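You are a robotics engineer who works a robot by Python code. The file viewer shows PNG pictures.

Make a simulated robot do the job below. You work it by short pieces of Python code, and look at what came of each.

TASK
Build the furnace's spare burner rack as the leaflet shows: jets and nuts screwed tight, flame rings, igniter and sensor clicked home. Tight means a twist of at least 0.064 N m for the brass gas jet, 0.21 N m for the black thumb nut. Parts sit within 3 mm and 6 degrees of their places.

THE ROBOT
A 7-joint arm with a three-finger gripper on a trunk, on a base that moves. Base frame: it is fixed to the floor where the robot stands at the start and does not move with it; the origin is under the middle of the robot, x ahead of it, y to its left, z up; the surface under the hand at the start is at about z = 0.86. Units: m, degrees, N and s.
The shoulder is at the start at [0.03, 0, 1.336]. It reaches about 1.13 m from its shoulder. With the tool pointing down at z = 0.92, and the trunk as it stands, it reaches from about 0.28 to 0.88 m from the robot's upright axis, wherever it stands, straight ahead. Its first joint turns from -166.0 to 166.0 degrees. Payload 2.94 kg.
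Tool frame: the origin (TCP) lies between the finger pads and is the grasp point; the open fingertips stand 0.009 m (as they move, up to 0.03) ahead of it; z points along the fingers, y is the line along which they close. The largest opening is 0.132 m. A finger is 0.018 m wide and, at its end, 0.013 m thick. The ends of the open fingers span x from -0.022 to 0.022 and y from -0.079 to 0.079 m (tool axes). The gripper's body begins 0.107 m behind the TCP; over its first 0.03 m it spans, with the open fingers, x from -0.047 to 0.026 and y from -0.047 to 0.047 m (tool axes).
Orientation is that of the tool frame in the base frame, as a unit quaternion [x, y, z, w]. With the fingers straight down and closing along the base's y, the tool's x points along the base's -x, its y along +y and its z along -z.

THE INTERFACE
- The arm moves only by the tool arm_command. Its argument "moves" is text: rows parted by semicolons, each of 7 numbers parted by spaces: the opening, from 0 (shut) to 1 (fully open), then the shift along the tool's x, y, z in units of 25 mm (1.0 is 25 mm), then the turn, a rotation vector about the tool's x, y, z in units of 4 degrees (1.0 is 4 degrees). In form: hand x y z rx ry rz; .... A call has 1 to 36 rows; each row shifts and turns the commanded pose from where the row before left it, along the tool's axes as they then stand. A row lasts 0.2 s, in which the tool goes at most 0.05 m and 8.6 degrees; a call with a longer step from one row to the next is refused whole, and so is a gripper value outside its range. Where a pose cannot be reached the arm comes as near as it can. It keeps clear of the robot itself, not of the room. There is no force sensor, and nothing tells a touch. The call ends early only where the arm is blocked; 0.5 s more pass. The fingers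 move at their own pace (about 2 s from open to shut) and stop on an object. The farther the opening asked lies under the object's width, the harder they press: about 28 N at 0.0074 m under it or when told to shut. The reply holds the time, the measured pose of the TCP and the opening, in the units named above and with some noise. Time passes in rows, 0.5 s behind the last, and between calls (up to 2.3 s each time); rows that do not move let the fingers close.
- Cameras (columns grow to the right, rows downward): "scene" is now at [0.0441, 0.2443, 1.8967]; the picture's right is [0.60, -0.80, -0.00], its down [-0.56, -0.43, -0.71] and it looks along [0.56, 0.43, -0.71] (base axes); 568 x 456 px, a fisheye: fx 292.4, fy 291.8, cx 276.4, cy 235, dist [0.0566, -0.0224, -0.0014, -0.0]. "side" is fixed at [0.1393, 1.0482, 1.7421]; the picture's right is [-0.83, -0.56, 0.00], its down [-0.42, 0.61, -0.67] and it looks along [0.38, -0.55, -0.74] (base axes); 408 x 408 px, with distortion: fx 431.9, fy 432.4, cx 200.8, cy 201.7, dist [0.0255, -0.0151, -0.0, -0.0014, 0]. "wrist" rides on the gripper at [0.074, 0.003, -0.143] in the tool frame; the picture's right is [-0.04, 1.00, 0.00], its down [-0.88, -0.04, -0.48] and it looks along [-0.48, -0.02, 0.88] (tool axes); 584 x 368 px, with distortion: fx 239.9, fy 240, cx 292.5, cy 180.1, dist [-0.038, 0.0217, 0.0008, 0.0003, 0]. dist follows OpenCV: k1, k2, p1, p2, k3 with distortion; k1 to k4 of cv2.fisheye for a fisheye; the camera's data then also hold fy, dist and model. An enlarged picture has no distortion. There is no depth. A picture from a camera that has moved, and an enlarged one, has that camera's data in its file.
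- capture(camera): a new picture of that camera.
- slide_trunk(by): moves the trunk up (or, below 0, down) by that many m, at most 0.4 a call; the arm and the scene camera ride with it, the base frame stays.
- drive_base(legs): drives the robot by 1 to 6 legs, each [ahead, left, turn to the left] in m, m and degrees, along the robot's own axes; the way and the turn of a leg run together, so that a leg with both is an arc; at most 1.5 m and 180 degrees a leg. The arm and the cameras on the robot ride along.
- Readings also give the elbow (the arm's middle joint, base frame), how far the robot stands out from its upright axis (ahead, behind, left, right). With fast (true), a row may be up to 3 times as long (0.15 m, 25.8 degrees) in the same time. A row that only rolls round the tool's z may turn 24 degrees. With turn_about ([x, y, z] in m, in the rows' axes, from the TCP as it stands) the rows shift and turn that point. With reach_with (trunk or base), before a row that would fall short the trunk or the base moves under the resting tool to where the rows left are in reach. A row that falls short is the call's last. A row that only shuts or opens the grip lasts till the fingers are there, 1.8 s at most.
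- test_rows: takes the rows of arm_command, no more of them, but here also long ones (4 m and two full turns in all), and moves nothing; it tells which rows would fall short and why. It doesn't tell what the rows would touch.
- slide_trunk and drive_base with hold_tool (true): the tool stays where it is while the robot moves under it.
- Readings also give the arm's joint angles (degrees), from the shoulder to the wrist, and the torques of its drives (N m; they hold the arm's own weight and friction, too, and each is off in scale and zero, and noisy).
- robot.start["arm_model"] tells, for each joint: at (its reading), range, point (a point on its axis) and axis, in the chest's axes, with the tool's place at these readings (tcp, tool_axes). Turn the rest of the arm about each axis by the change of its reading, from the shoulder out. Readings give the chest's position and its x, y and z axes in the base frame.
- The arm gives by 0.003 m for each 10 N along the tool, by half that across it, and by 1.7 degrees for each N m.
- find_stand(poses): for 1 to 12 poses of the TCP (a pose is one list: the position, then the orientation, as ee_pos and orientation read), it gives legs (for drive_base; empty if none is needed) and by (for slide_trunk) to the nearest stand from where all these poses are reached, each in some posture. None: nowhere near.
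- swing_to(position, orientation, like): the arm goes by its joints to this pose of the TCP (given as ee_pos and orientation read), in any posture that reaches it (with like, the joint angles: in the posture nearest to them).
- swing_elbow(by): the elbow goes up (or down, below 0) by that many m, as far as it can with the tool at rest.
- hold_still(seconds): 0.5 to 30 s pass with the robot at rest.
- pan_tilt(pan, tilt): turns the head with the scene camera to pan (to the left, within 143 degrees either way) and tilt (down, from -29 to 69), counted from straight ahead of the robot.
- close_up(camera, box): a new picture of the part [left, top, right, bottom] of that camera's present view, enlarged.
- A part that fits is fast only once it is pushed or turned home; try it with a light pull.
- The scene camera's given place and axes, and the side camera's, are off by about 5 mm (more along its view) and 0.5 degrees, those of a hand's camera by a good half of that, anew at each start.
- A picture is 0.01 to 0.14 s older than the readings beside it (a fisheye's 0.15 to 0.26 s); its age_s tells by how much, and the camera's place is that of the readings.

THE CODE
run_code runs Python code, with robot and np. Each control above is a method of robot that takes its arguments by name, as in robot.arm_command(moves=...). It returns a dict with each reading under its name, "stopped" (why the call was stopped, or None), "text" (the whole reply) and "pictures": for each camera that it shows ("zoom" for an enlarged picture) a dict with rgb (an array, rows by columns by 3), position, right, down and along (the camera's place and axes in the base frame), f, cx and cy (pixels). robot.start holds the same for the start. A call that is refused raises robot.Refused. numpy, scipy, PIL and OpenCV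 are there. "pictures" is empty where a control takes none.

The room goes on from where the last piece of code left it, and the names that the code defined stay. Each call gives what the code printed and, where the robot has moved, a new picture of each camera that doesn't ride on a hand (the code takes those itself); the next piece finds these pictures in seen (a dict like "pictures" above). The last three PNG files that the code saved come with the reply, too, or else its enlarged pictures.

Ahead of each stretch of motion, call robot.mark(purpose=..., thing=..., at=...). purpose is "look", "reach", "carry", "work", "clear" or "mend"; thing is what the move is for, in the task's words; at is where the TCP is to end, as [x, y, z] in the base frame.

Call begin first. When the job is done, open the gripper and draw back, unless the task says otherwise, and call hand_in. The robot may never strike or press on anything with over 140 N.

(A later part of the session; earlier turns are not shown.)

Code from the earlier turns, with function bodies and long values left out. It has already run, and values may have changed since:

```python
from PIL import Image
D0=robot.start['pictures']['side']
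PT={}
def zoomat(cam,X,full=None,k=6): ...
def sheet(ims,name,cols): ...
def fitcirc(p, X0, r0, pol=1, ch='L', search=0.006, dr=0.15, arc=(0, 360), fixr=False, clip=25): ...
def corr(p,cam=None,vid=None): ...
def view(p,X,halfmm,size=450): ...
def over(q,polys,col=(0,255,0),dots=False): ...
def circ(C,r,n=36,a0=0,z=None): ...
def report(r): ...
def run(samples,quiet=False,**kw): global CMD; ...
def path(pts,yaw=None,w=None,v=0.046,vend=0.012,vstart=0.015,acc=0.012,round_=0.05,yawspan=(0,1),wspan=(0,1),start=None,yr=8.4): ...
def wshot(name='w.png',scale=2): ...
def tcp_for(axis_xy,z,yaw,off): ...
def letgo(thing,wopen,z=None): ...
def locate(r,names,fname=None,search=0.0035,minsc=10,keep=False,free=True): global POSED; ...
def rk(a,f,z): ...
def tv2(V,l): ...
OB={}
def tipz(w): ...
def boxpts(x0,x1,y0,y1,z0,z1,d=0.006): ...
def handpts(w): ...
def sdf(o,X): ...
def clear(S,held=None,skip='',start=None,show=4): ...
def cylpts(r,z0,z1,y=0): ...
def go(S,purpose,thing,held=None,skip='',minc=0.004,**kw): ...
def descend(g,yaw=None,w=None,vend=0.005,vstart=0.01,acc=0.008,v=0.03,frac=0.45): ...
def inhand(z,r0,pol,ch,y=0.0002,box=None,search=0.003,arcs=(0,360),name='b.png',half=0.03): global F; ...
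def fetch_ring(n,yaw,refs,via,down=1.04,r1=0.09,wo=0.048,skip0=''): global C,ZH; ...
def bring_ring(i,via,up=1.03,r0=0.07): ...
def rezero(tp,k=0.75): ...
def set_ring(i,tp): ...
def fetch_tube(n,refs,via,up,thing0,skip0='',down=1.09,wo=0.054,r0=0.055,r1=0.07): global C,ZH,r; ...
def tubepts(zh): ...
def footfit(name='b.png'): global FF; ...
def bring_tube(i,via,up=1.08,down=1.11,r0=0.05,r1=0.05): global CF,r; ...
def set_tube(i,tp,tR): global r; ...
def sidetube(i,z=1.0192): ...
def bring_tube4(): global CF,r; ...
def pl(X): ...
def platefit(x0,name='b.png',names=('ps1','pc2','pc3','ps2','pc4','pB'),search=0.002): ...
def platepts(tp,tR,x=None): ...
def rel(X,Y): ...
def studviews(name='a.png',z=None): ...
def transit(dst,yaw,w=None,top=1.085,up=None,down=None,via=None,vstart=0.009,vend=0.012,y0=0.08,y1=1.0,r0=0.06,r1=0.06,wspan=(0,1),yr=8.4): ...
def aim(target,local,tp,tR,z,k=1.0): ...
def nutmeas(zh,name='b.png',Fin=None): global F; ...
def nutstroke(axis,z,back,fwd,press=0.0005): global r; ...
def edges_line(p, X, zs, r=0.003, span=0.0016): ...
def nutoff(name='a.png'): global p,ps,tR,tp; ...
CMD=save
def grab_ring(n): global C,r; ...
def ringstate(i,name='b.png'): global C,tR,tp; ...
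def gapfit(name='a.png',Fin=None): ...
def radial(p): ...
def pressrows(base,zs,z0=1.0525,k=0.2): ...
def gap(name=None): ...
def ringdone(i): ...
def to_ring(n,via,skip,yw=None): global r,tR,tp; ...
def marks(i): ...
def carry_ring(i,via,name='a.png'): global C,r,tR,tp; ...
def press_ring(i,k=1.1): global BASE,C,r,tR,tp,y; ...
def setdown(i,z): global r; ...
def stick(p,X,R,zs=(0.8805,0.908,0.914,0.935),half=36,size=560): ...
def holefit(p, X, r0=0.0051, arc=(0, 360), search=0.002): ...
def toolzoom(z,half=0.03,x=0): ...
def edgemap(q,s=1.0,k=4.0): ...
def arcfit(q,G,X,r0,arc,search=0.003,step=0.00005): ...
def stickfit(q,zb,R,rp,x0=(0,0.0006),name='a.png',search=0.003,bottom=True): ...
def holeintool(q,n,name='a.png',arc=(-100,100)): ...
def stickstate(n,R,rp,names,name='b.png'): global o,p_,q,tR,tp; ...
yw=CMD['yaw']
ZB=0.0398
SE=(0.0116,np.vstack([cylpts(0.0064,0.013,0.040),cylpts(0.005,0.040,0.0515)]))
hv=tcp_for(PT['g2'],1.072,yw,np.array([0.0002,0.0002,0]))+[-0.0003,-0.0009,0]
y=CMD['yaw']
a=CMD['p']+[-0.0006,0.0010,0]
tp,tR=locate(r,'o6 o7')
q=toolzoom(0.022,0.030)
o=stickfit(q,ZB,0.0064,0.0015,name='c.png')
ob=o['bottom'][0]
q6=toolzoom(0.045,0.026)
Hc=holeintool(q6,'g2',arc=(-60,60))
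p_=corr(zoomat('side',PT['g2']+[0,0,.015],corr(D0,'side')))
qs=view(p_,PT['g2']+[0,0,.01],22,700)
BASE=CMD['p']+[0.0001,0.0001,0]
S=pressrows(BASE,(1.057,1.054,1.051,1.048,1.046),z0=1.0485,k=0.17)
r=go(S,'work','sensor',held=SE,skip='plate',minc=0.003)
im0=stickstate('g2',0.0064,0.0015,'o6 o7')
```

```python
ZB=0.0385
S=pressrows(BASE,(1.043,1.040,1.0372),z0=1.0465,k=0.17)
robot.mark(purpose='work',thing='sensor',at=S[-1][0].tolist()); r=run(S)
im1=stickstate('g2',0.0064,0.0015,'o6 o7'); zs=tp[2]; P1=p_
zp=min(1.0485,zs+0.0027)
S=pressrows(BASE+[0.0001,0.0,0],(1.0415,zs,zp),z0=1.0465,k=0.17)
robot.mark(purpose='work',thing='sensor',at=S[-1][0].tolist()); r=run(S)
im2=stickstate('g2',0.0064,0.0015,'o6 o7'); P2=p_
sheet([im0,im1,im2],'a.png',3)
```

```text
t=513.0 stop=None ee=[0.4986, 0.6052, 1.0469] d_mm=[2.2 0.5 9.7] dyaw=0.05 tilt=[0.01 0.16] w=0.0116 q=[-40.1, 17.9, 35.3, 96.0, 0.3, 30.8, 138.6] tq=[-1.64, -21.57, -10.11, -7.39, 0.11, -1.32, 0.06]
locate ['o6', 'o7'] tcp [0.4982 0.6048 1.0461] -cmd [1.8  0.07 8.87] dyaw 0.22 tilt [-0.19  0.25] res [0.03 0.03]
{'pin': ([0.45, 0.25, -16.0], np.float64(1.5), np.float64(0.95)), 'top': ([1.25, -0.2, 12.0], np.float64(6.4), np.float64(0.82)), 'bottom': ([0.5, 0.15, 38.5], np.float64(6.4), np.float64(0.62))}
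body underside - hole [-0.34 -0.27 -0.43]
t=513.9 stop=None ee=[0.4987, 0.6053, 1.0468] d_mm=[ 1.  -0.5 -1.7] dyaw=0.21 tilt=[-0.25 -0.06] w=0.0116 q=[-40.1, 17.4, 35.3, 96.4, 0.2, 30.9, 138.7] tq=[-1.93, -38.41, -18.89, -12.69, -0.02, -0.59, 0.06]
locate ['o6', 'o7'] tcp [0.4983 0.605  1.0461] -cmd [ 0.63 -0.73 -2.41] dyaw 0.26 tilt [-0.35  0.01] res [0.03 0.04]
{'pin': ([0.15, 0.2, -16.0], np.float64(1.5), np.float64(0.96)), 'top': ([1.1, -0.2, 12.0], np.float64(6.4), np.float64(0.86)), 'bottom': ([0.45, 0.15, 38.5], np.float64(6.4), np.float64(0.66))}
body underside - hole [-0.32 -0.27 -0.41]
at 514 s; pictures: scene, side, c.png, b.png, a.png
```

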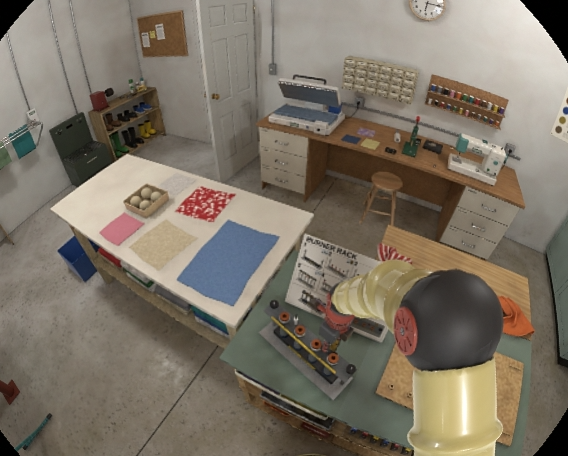

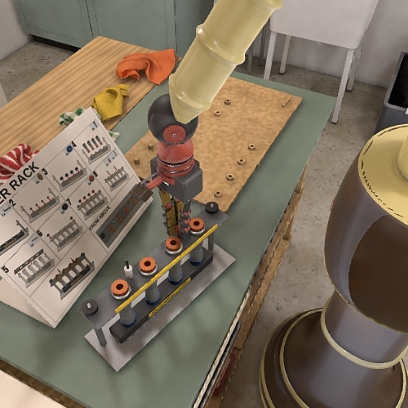

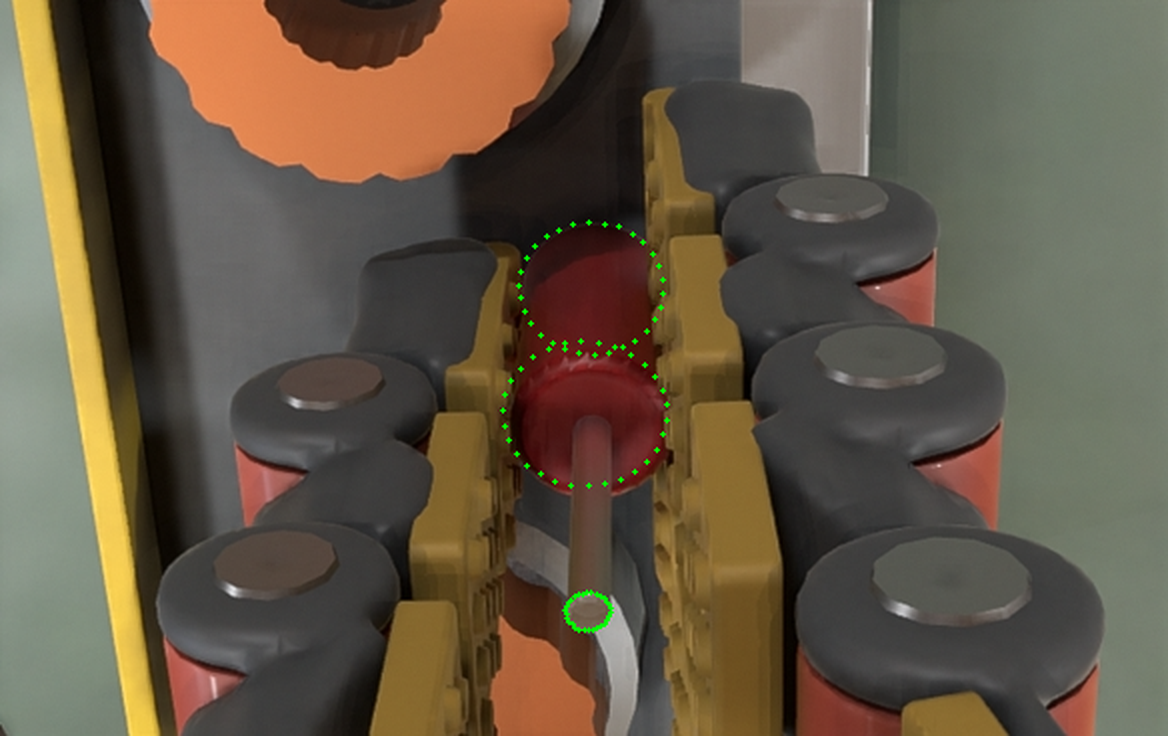

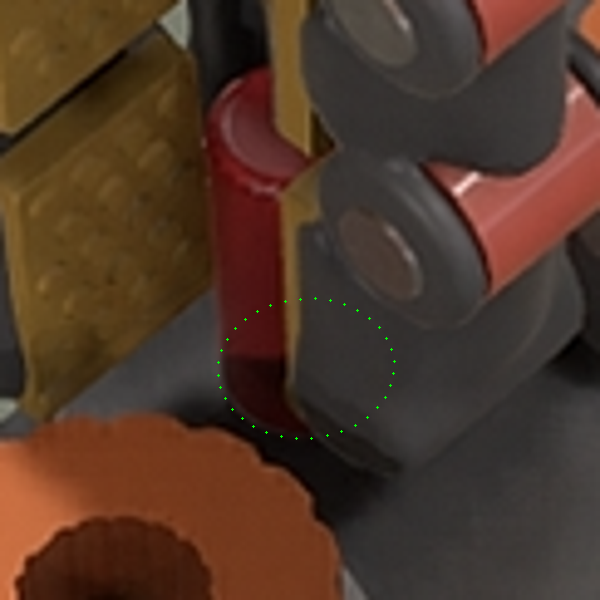

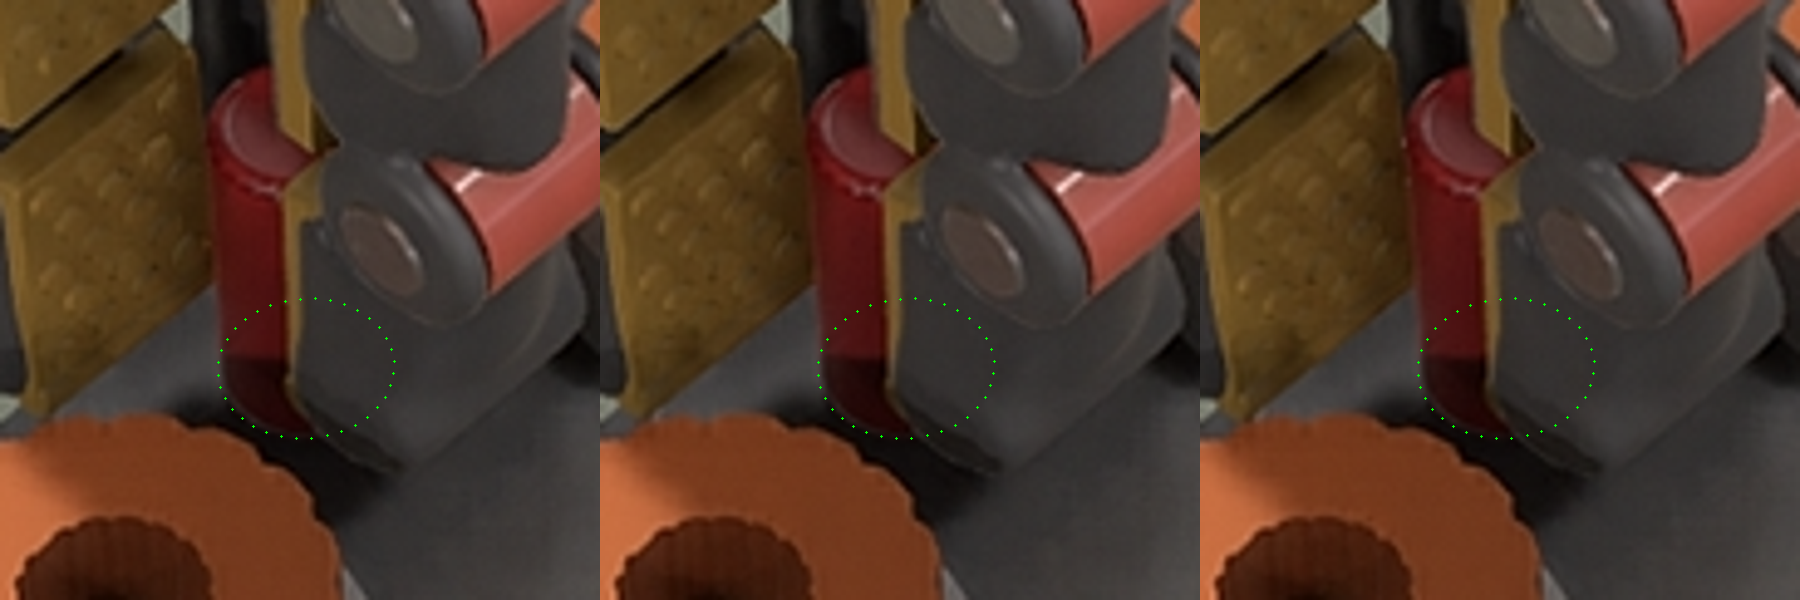

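```python
r=letgo('sensor',0.022,z=1.0465); report(r)
im3=stickstate('g2',0.0064,0.0015,'o6 o7')
OB['SE']=('c',*PT['g2'][:2],0.0064,1.0355); OB['SEpin']=('c',*PT['g2'][:2],0.0016,1.063)
a=CMD['p'].copy()
S=path([np.r_[a[:2],1.165],[0.455,0.45,1.19]],w=0.10,vstart=0.007,vend=0.01,round_=0.05,wspan=(0.45,1))
for s in S: print(np.round(s[0],4),s[2])
r=go(S,'clear','sensor',minc=0.003)
wshot('w.png')
```

```text
t=515.6 stop=None ee=[0.4982, 0.6059, 1.0472] d_mm=[0.5 0.1 0.7] dyaw=0.21 tilt=[-0.17 -0.15] w=0.0224 q=[-40.2, 18.3, 33.9, 97.3, 0.2, 30.5, 138.7] tq=[-1.19, -35.88, -15.93, -11.31, -0.02, -0.25, 0.11]
locate ['o6', 'o7'] tcp [0.4982 0.6055 1.046 ] -cmd [ 0.52 -0.29 -0.47] dyaw 0.25 tilt [-0.33 -0.03] res [0.04 0.04]
{'pin': ([-0.35, 0.4, -16.0], np.float64(1.5), np.float64(0.96)), 'top': ([-0.35, 0.45, 12.0], np.float64(6.4), np.float64(0.92)), 'bottom': ([0.05, 0.4, 38.5], np.float64(6.4), np.float64(0.71))}
body underside - hole [-0.23 -0.29 -0.47]
[0.4977 0.6058 1.0581] 0.022
[0.4977 0.6058 1.0801] 0.022
[0.4977 0.6058 1.1123] 0.022
[0.495  0.5959 1.1516] 0.022
[0.4854 0.561  1.1721] 0.1
[0.4744 0.5207 1.1787] 0.1
[0.4652 0.4873 1.184 ] 0.1
[0.4588 0.4637 1.1878] 0.1
[0.455 0.45  1.19 ] 0.1
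clearance mm: [('SE', np.float64(3.9), 0), ('T4', np.float64(6.3), 0), ('T3', np.float64(7.8), 0), ('SEpin', np.float64(8.5), 0)]
t=517.9 stop=None ee=[0.4551, 0.4497, 1.1916] d_mm=[ 0.1 -0.3  1.6] dyaw=0.21 tilt=[0.09 0.07] w=0.0993 q=[-27.0, -7.4, 30.2, 116.7, 0.2, 40.3, 125.6] tq=[-1.24, -20.38, -14.4, -12.95, -0.11, -0.24, 0.0]
at 518 s; pictures: scene, side, c.png, b.png, w.png
```

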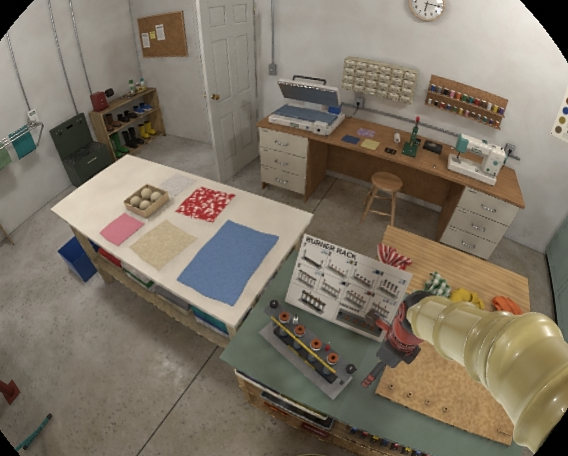

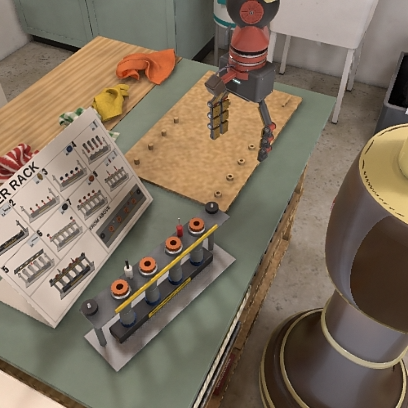

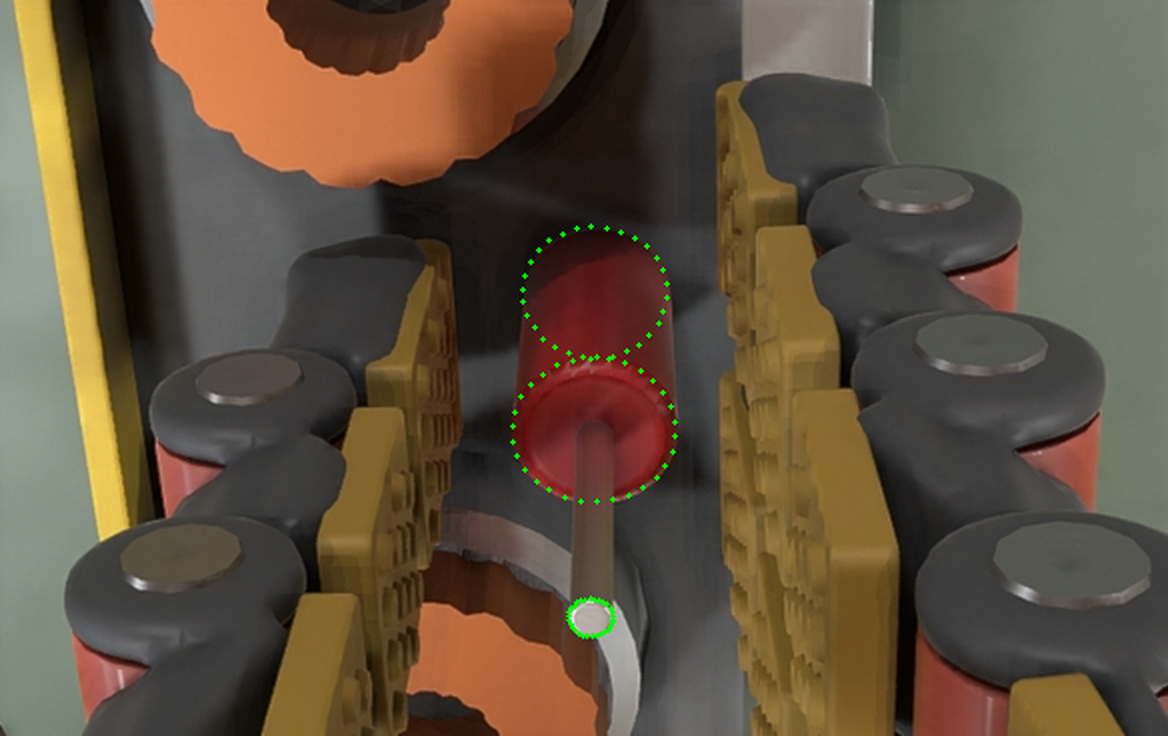

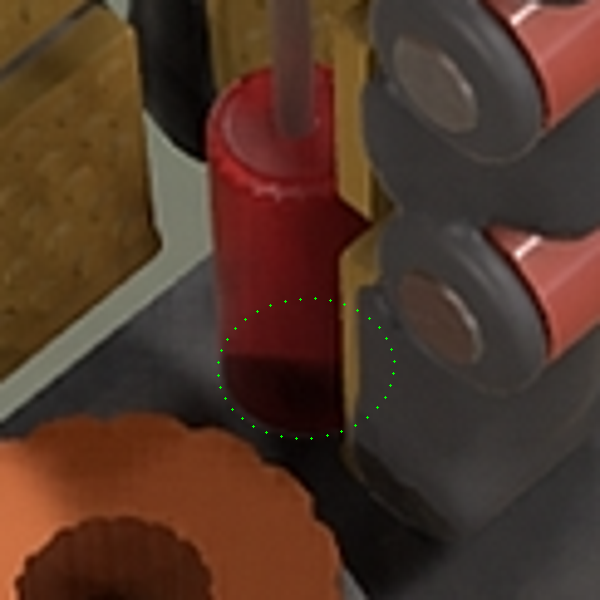

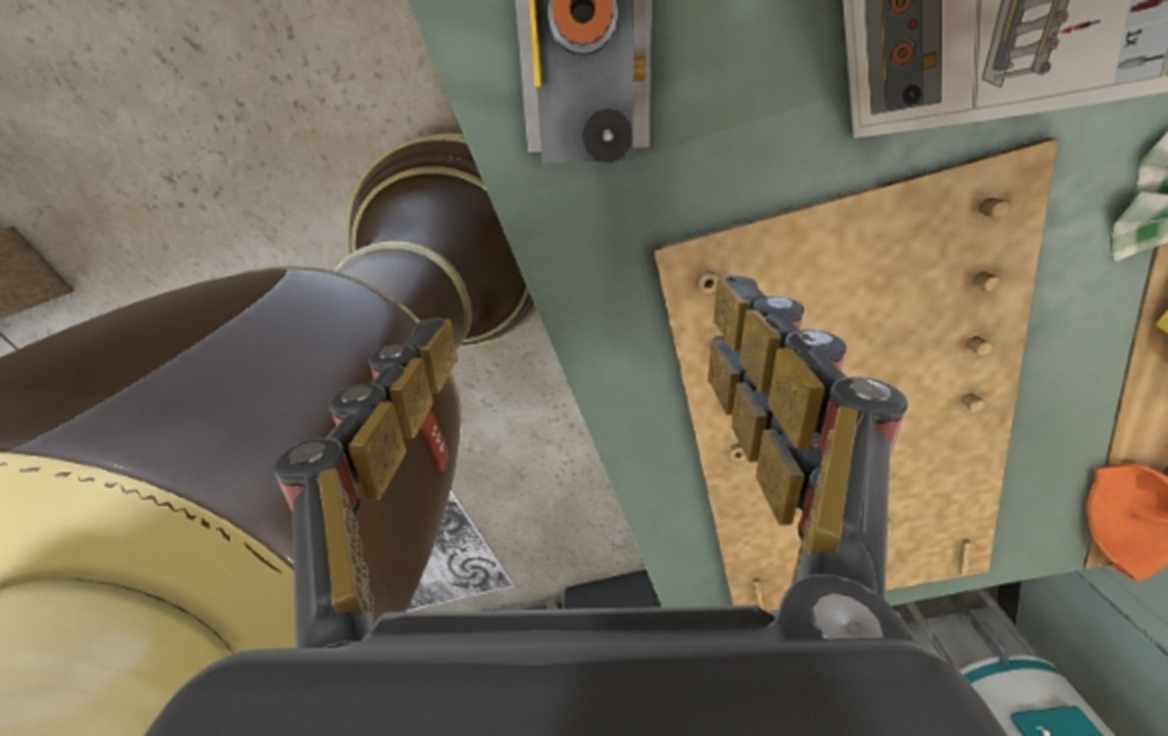

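```python
zs_=robot.close_up(camera='side',box=[70,190,250,370])['pictures']['zoom']
zc_=robot.close_up(camera='scene',box=[252,290,372,400])['pictures']['zoom']
sheet([Image.fromarray(zs_['rgb']).resize((816,816),Image.LANCZOS),Image.fromarray(zc_['rgb']).resize((int(816*zc_['rgb'].shape[1]/zc_['rgb'].shape[0]),816),Image.LANCZOS)],'a.png',2)
ims=[]
for i in range(1,5):
    n=f'o{4+i}'; X=np.r_[PT[f'h{i}'][:2],1.0292]
    p_=corr(zoomat('side',X,corr(D0,'side'))); Cc,rr,sc=fitcirc(p_,X,0.0068,1,'r',search=0.003,dr=0.03); print('flame ring',i,'off its jet axis, mm',((Cc-X)*1e3).round(2)[:2],round(rr*1e3,2),round(sc))
    Xb=np.r_[PT[f'h{i}'][:2],0.905]; pb=corr(zoomat('side',Xb,corr(D0,'side')))
    ims.append(over(view(pb,Xb+[0,0,0.004],32,400),[circ(np.r_[Xb[:2],0.894],0.017,24)],dots=True))
for n,R in (('g1',0.0075),('g2',0.0064)):
    p_=corr(zoomat('side',PT[n]+[0,0,.025],corr(D0,'side')))
    ims.append(over(view(p_,PT[n]+[0,0,.024],32,400),[circ(PT[n],R,18),circ(PT[n]+[0,0,.0265],R,18),circ(PT[n]+[0,0,.0548],0.002,8)],dots=True))
for n in ('s1','s2'):
    p_=corr(zoomat('side',PT[n],corr(D0,'side')))
    ims.append(over(view(p_,PT[n]-[0,0,.012],32,400),[circ(PT[n],0.002,8),circ(np.r_[PT[n][:2],1.0226],0.015,24)],dots=True))
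sheet(ims,'b.png',4)
zl=robot.close_up(camera='scene',box=[285,270,400,345])['pictures']['zoom']; Image.fromarray(zl['rgb']).resize((1136,int(1136*zl['rgb'].shape[0]/zl['rgb'].shape[1])),Image.LANCZOS).save('c.png')
```

```text
flame ring 1 off its jet axis, mm [-0.2  -0.01] 6.8 47
flame ring 2 off its jet axis, mm [-0.21 -0.8 ] 6.82 48
flame ring 3 off its jet axis, mm [-0.62 -1.25] 6.81 47
flame ring 4 off its jet axis, mm [-0.37 -0.85] 6.78 43
at 518 s; pictures: a.png, b.png, c.png
```

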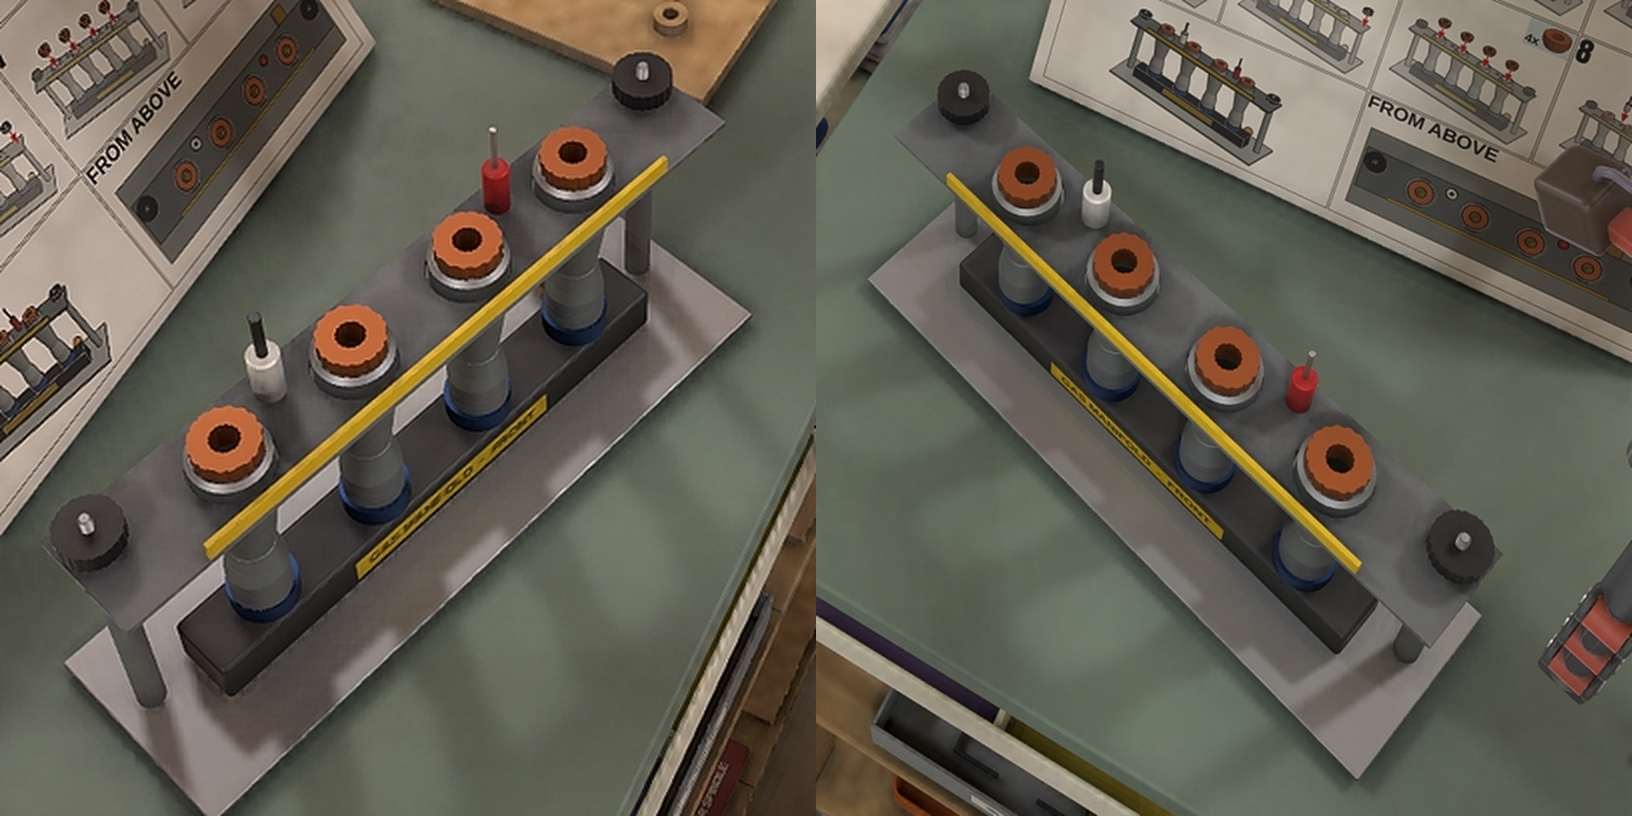

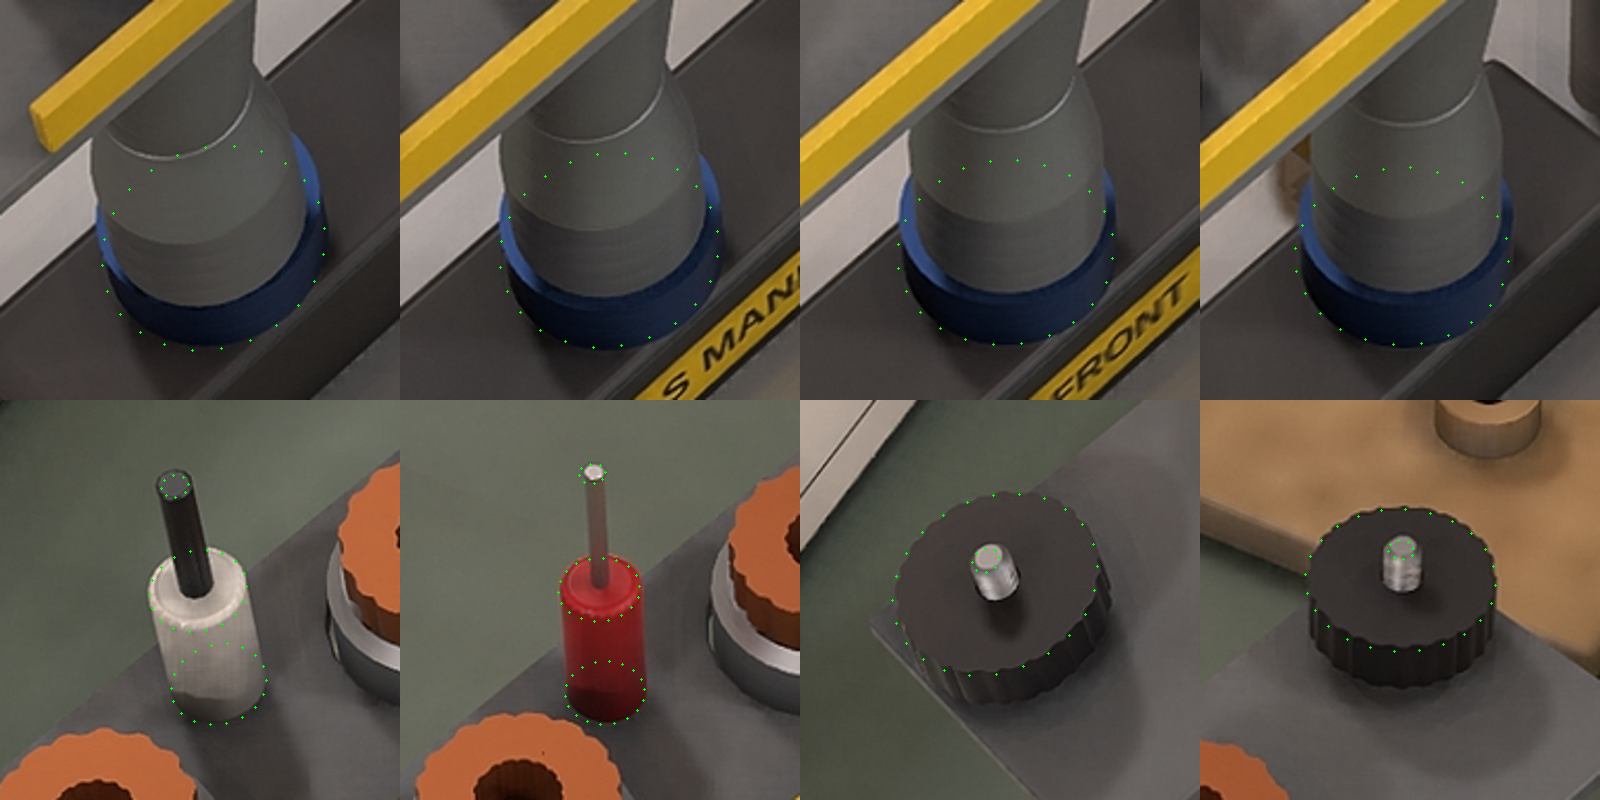

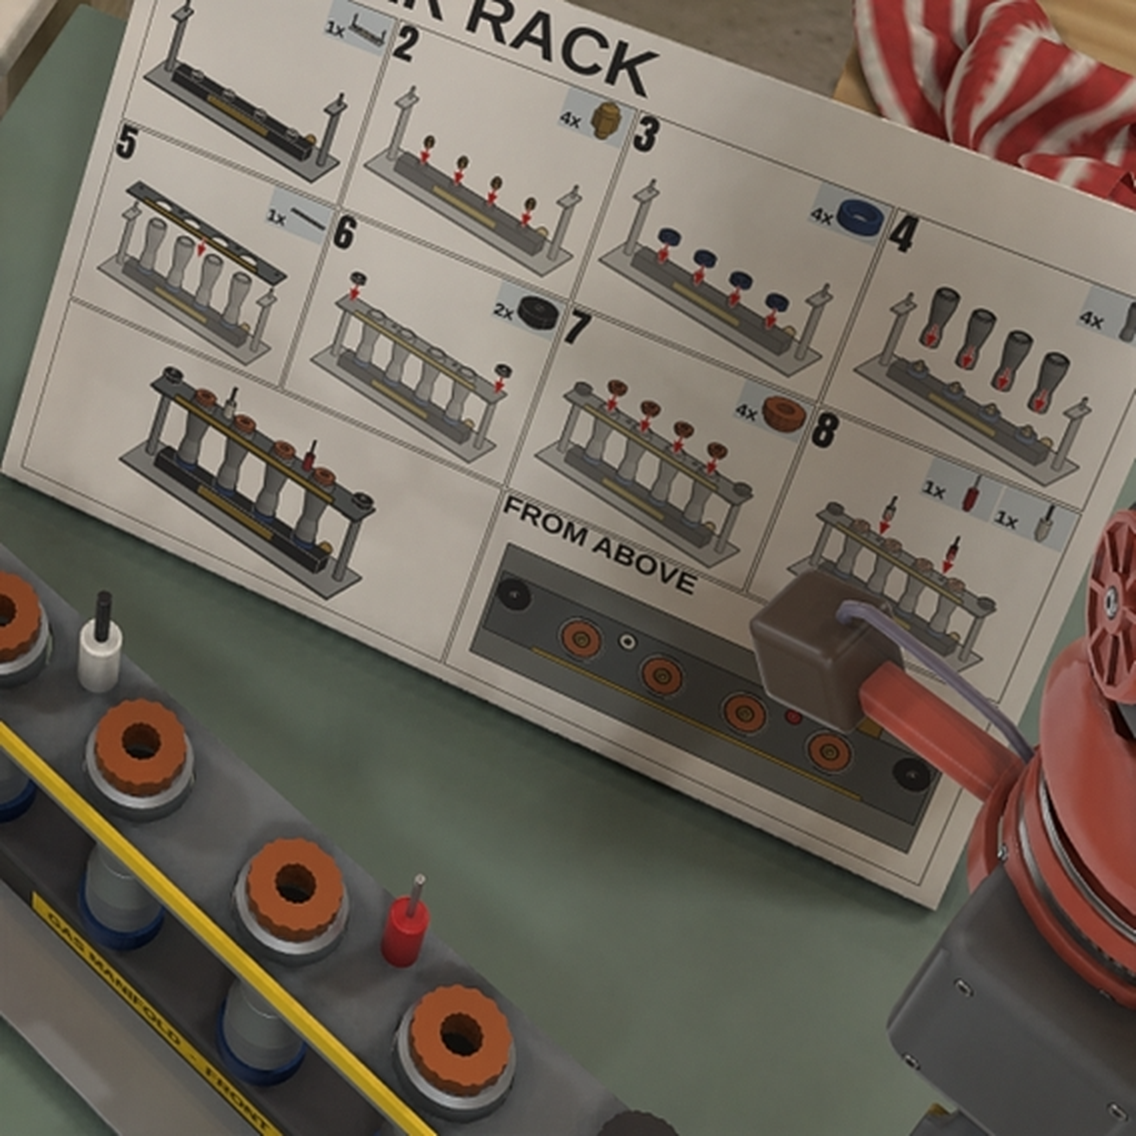

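Request:
hand_in()

```text
Handed in.
```

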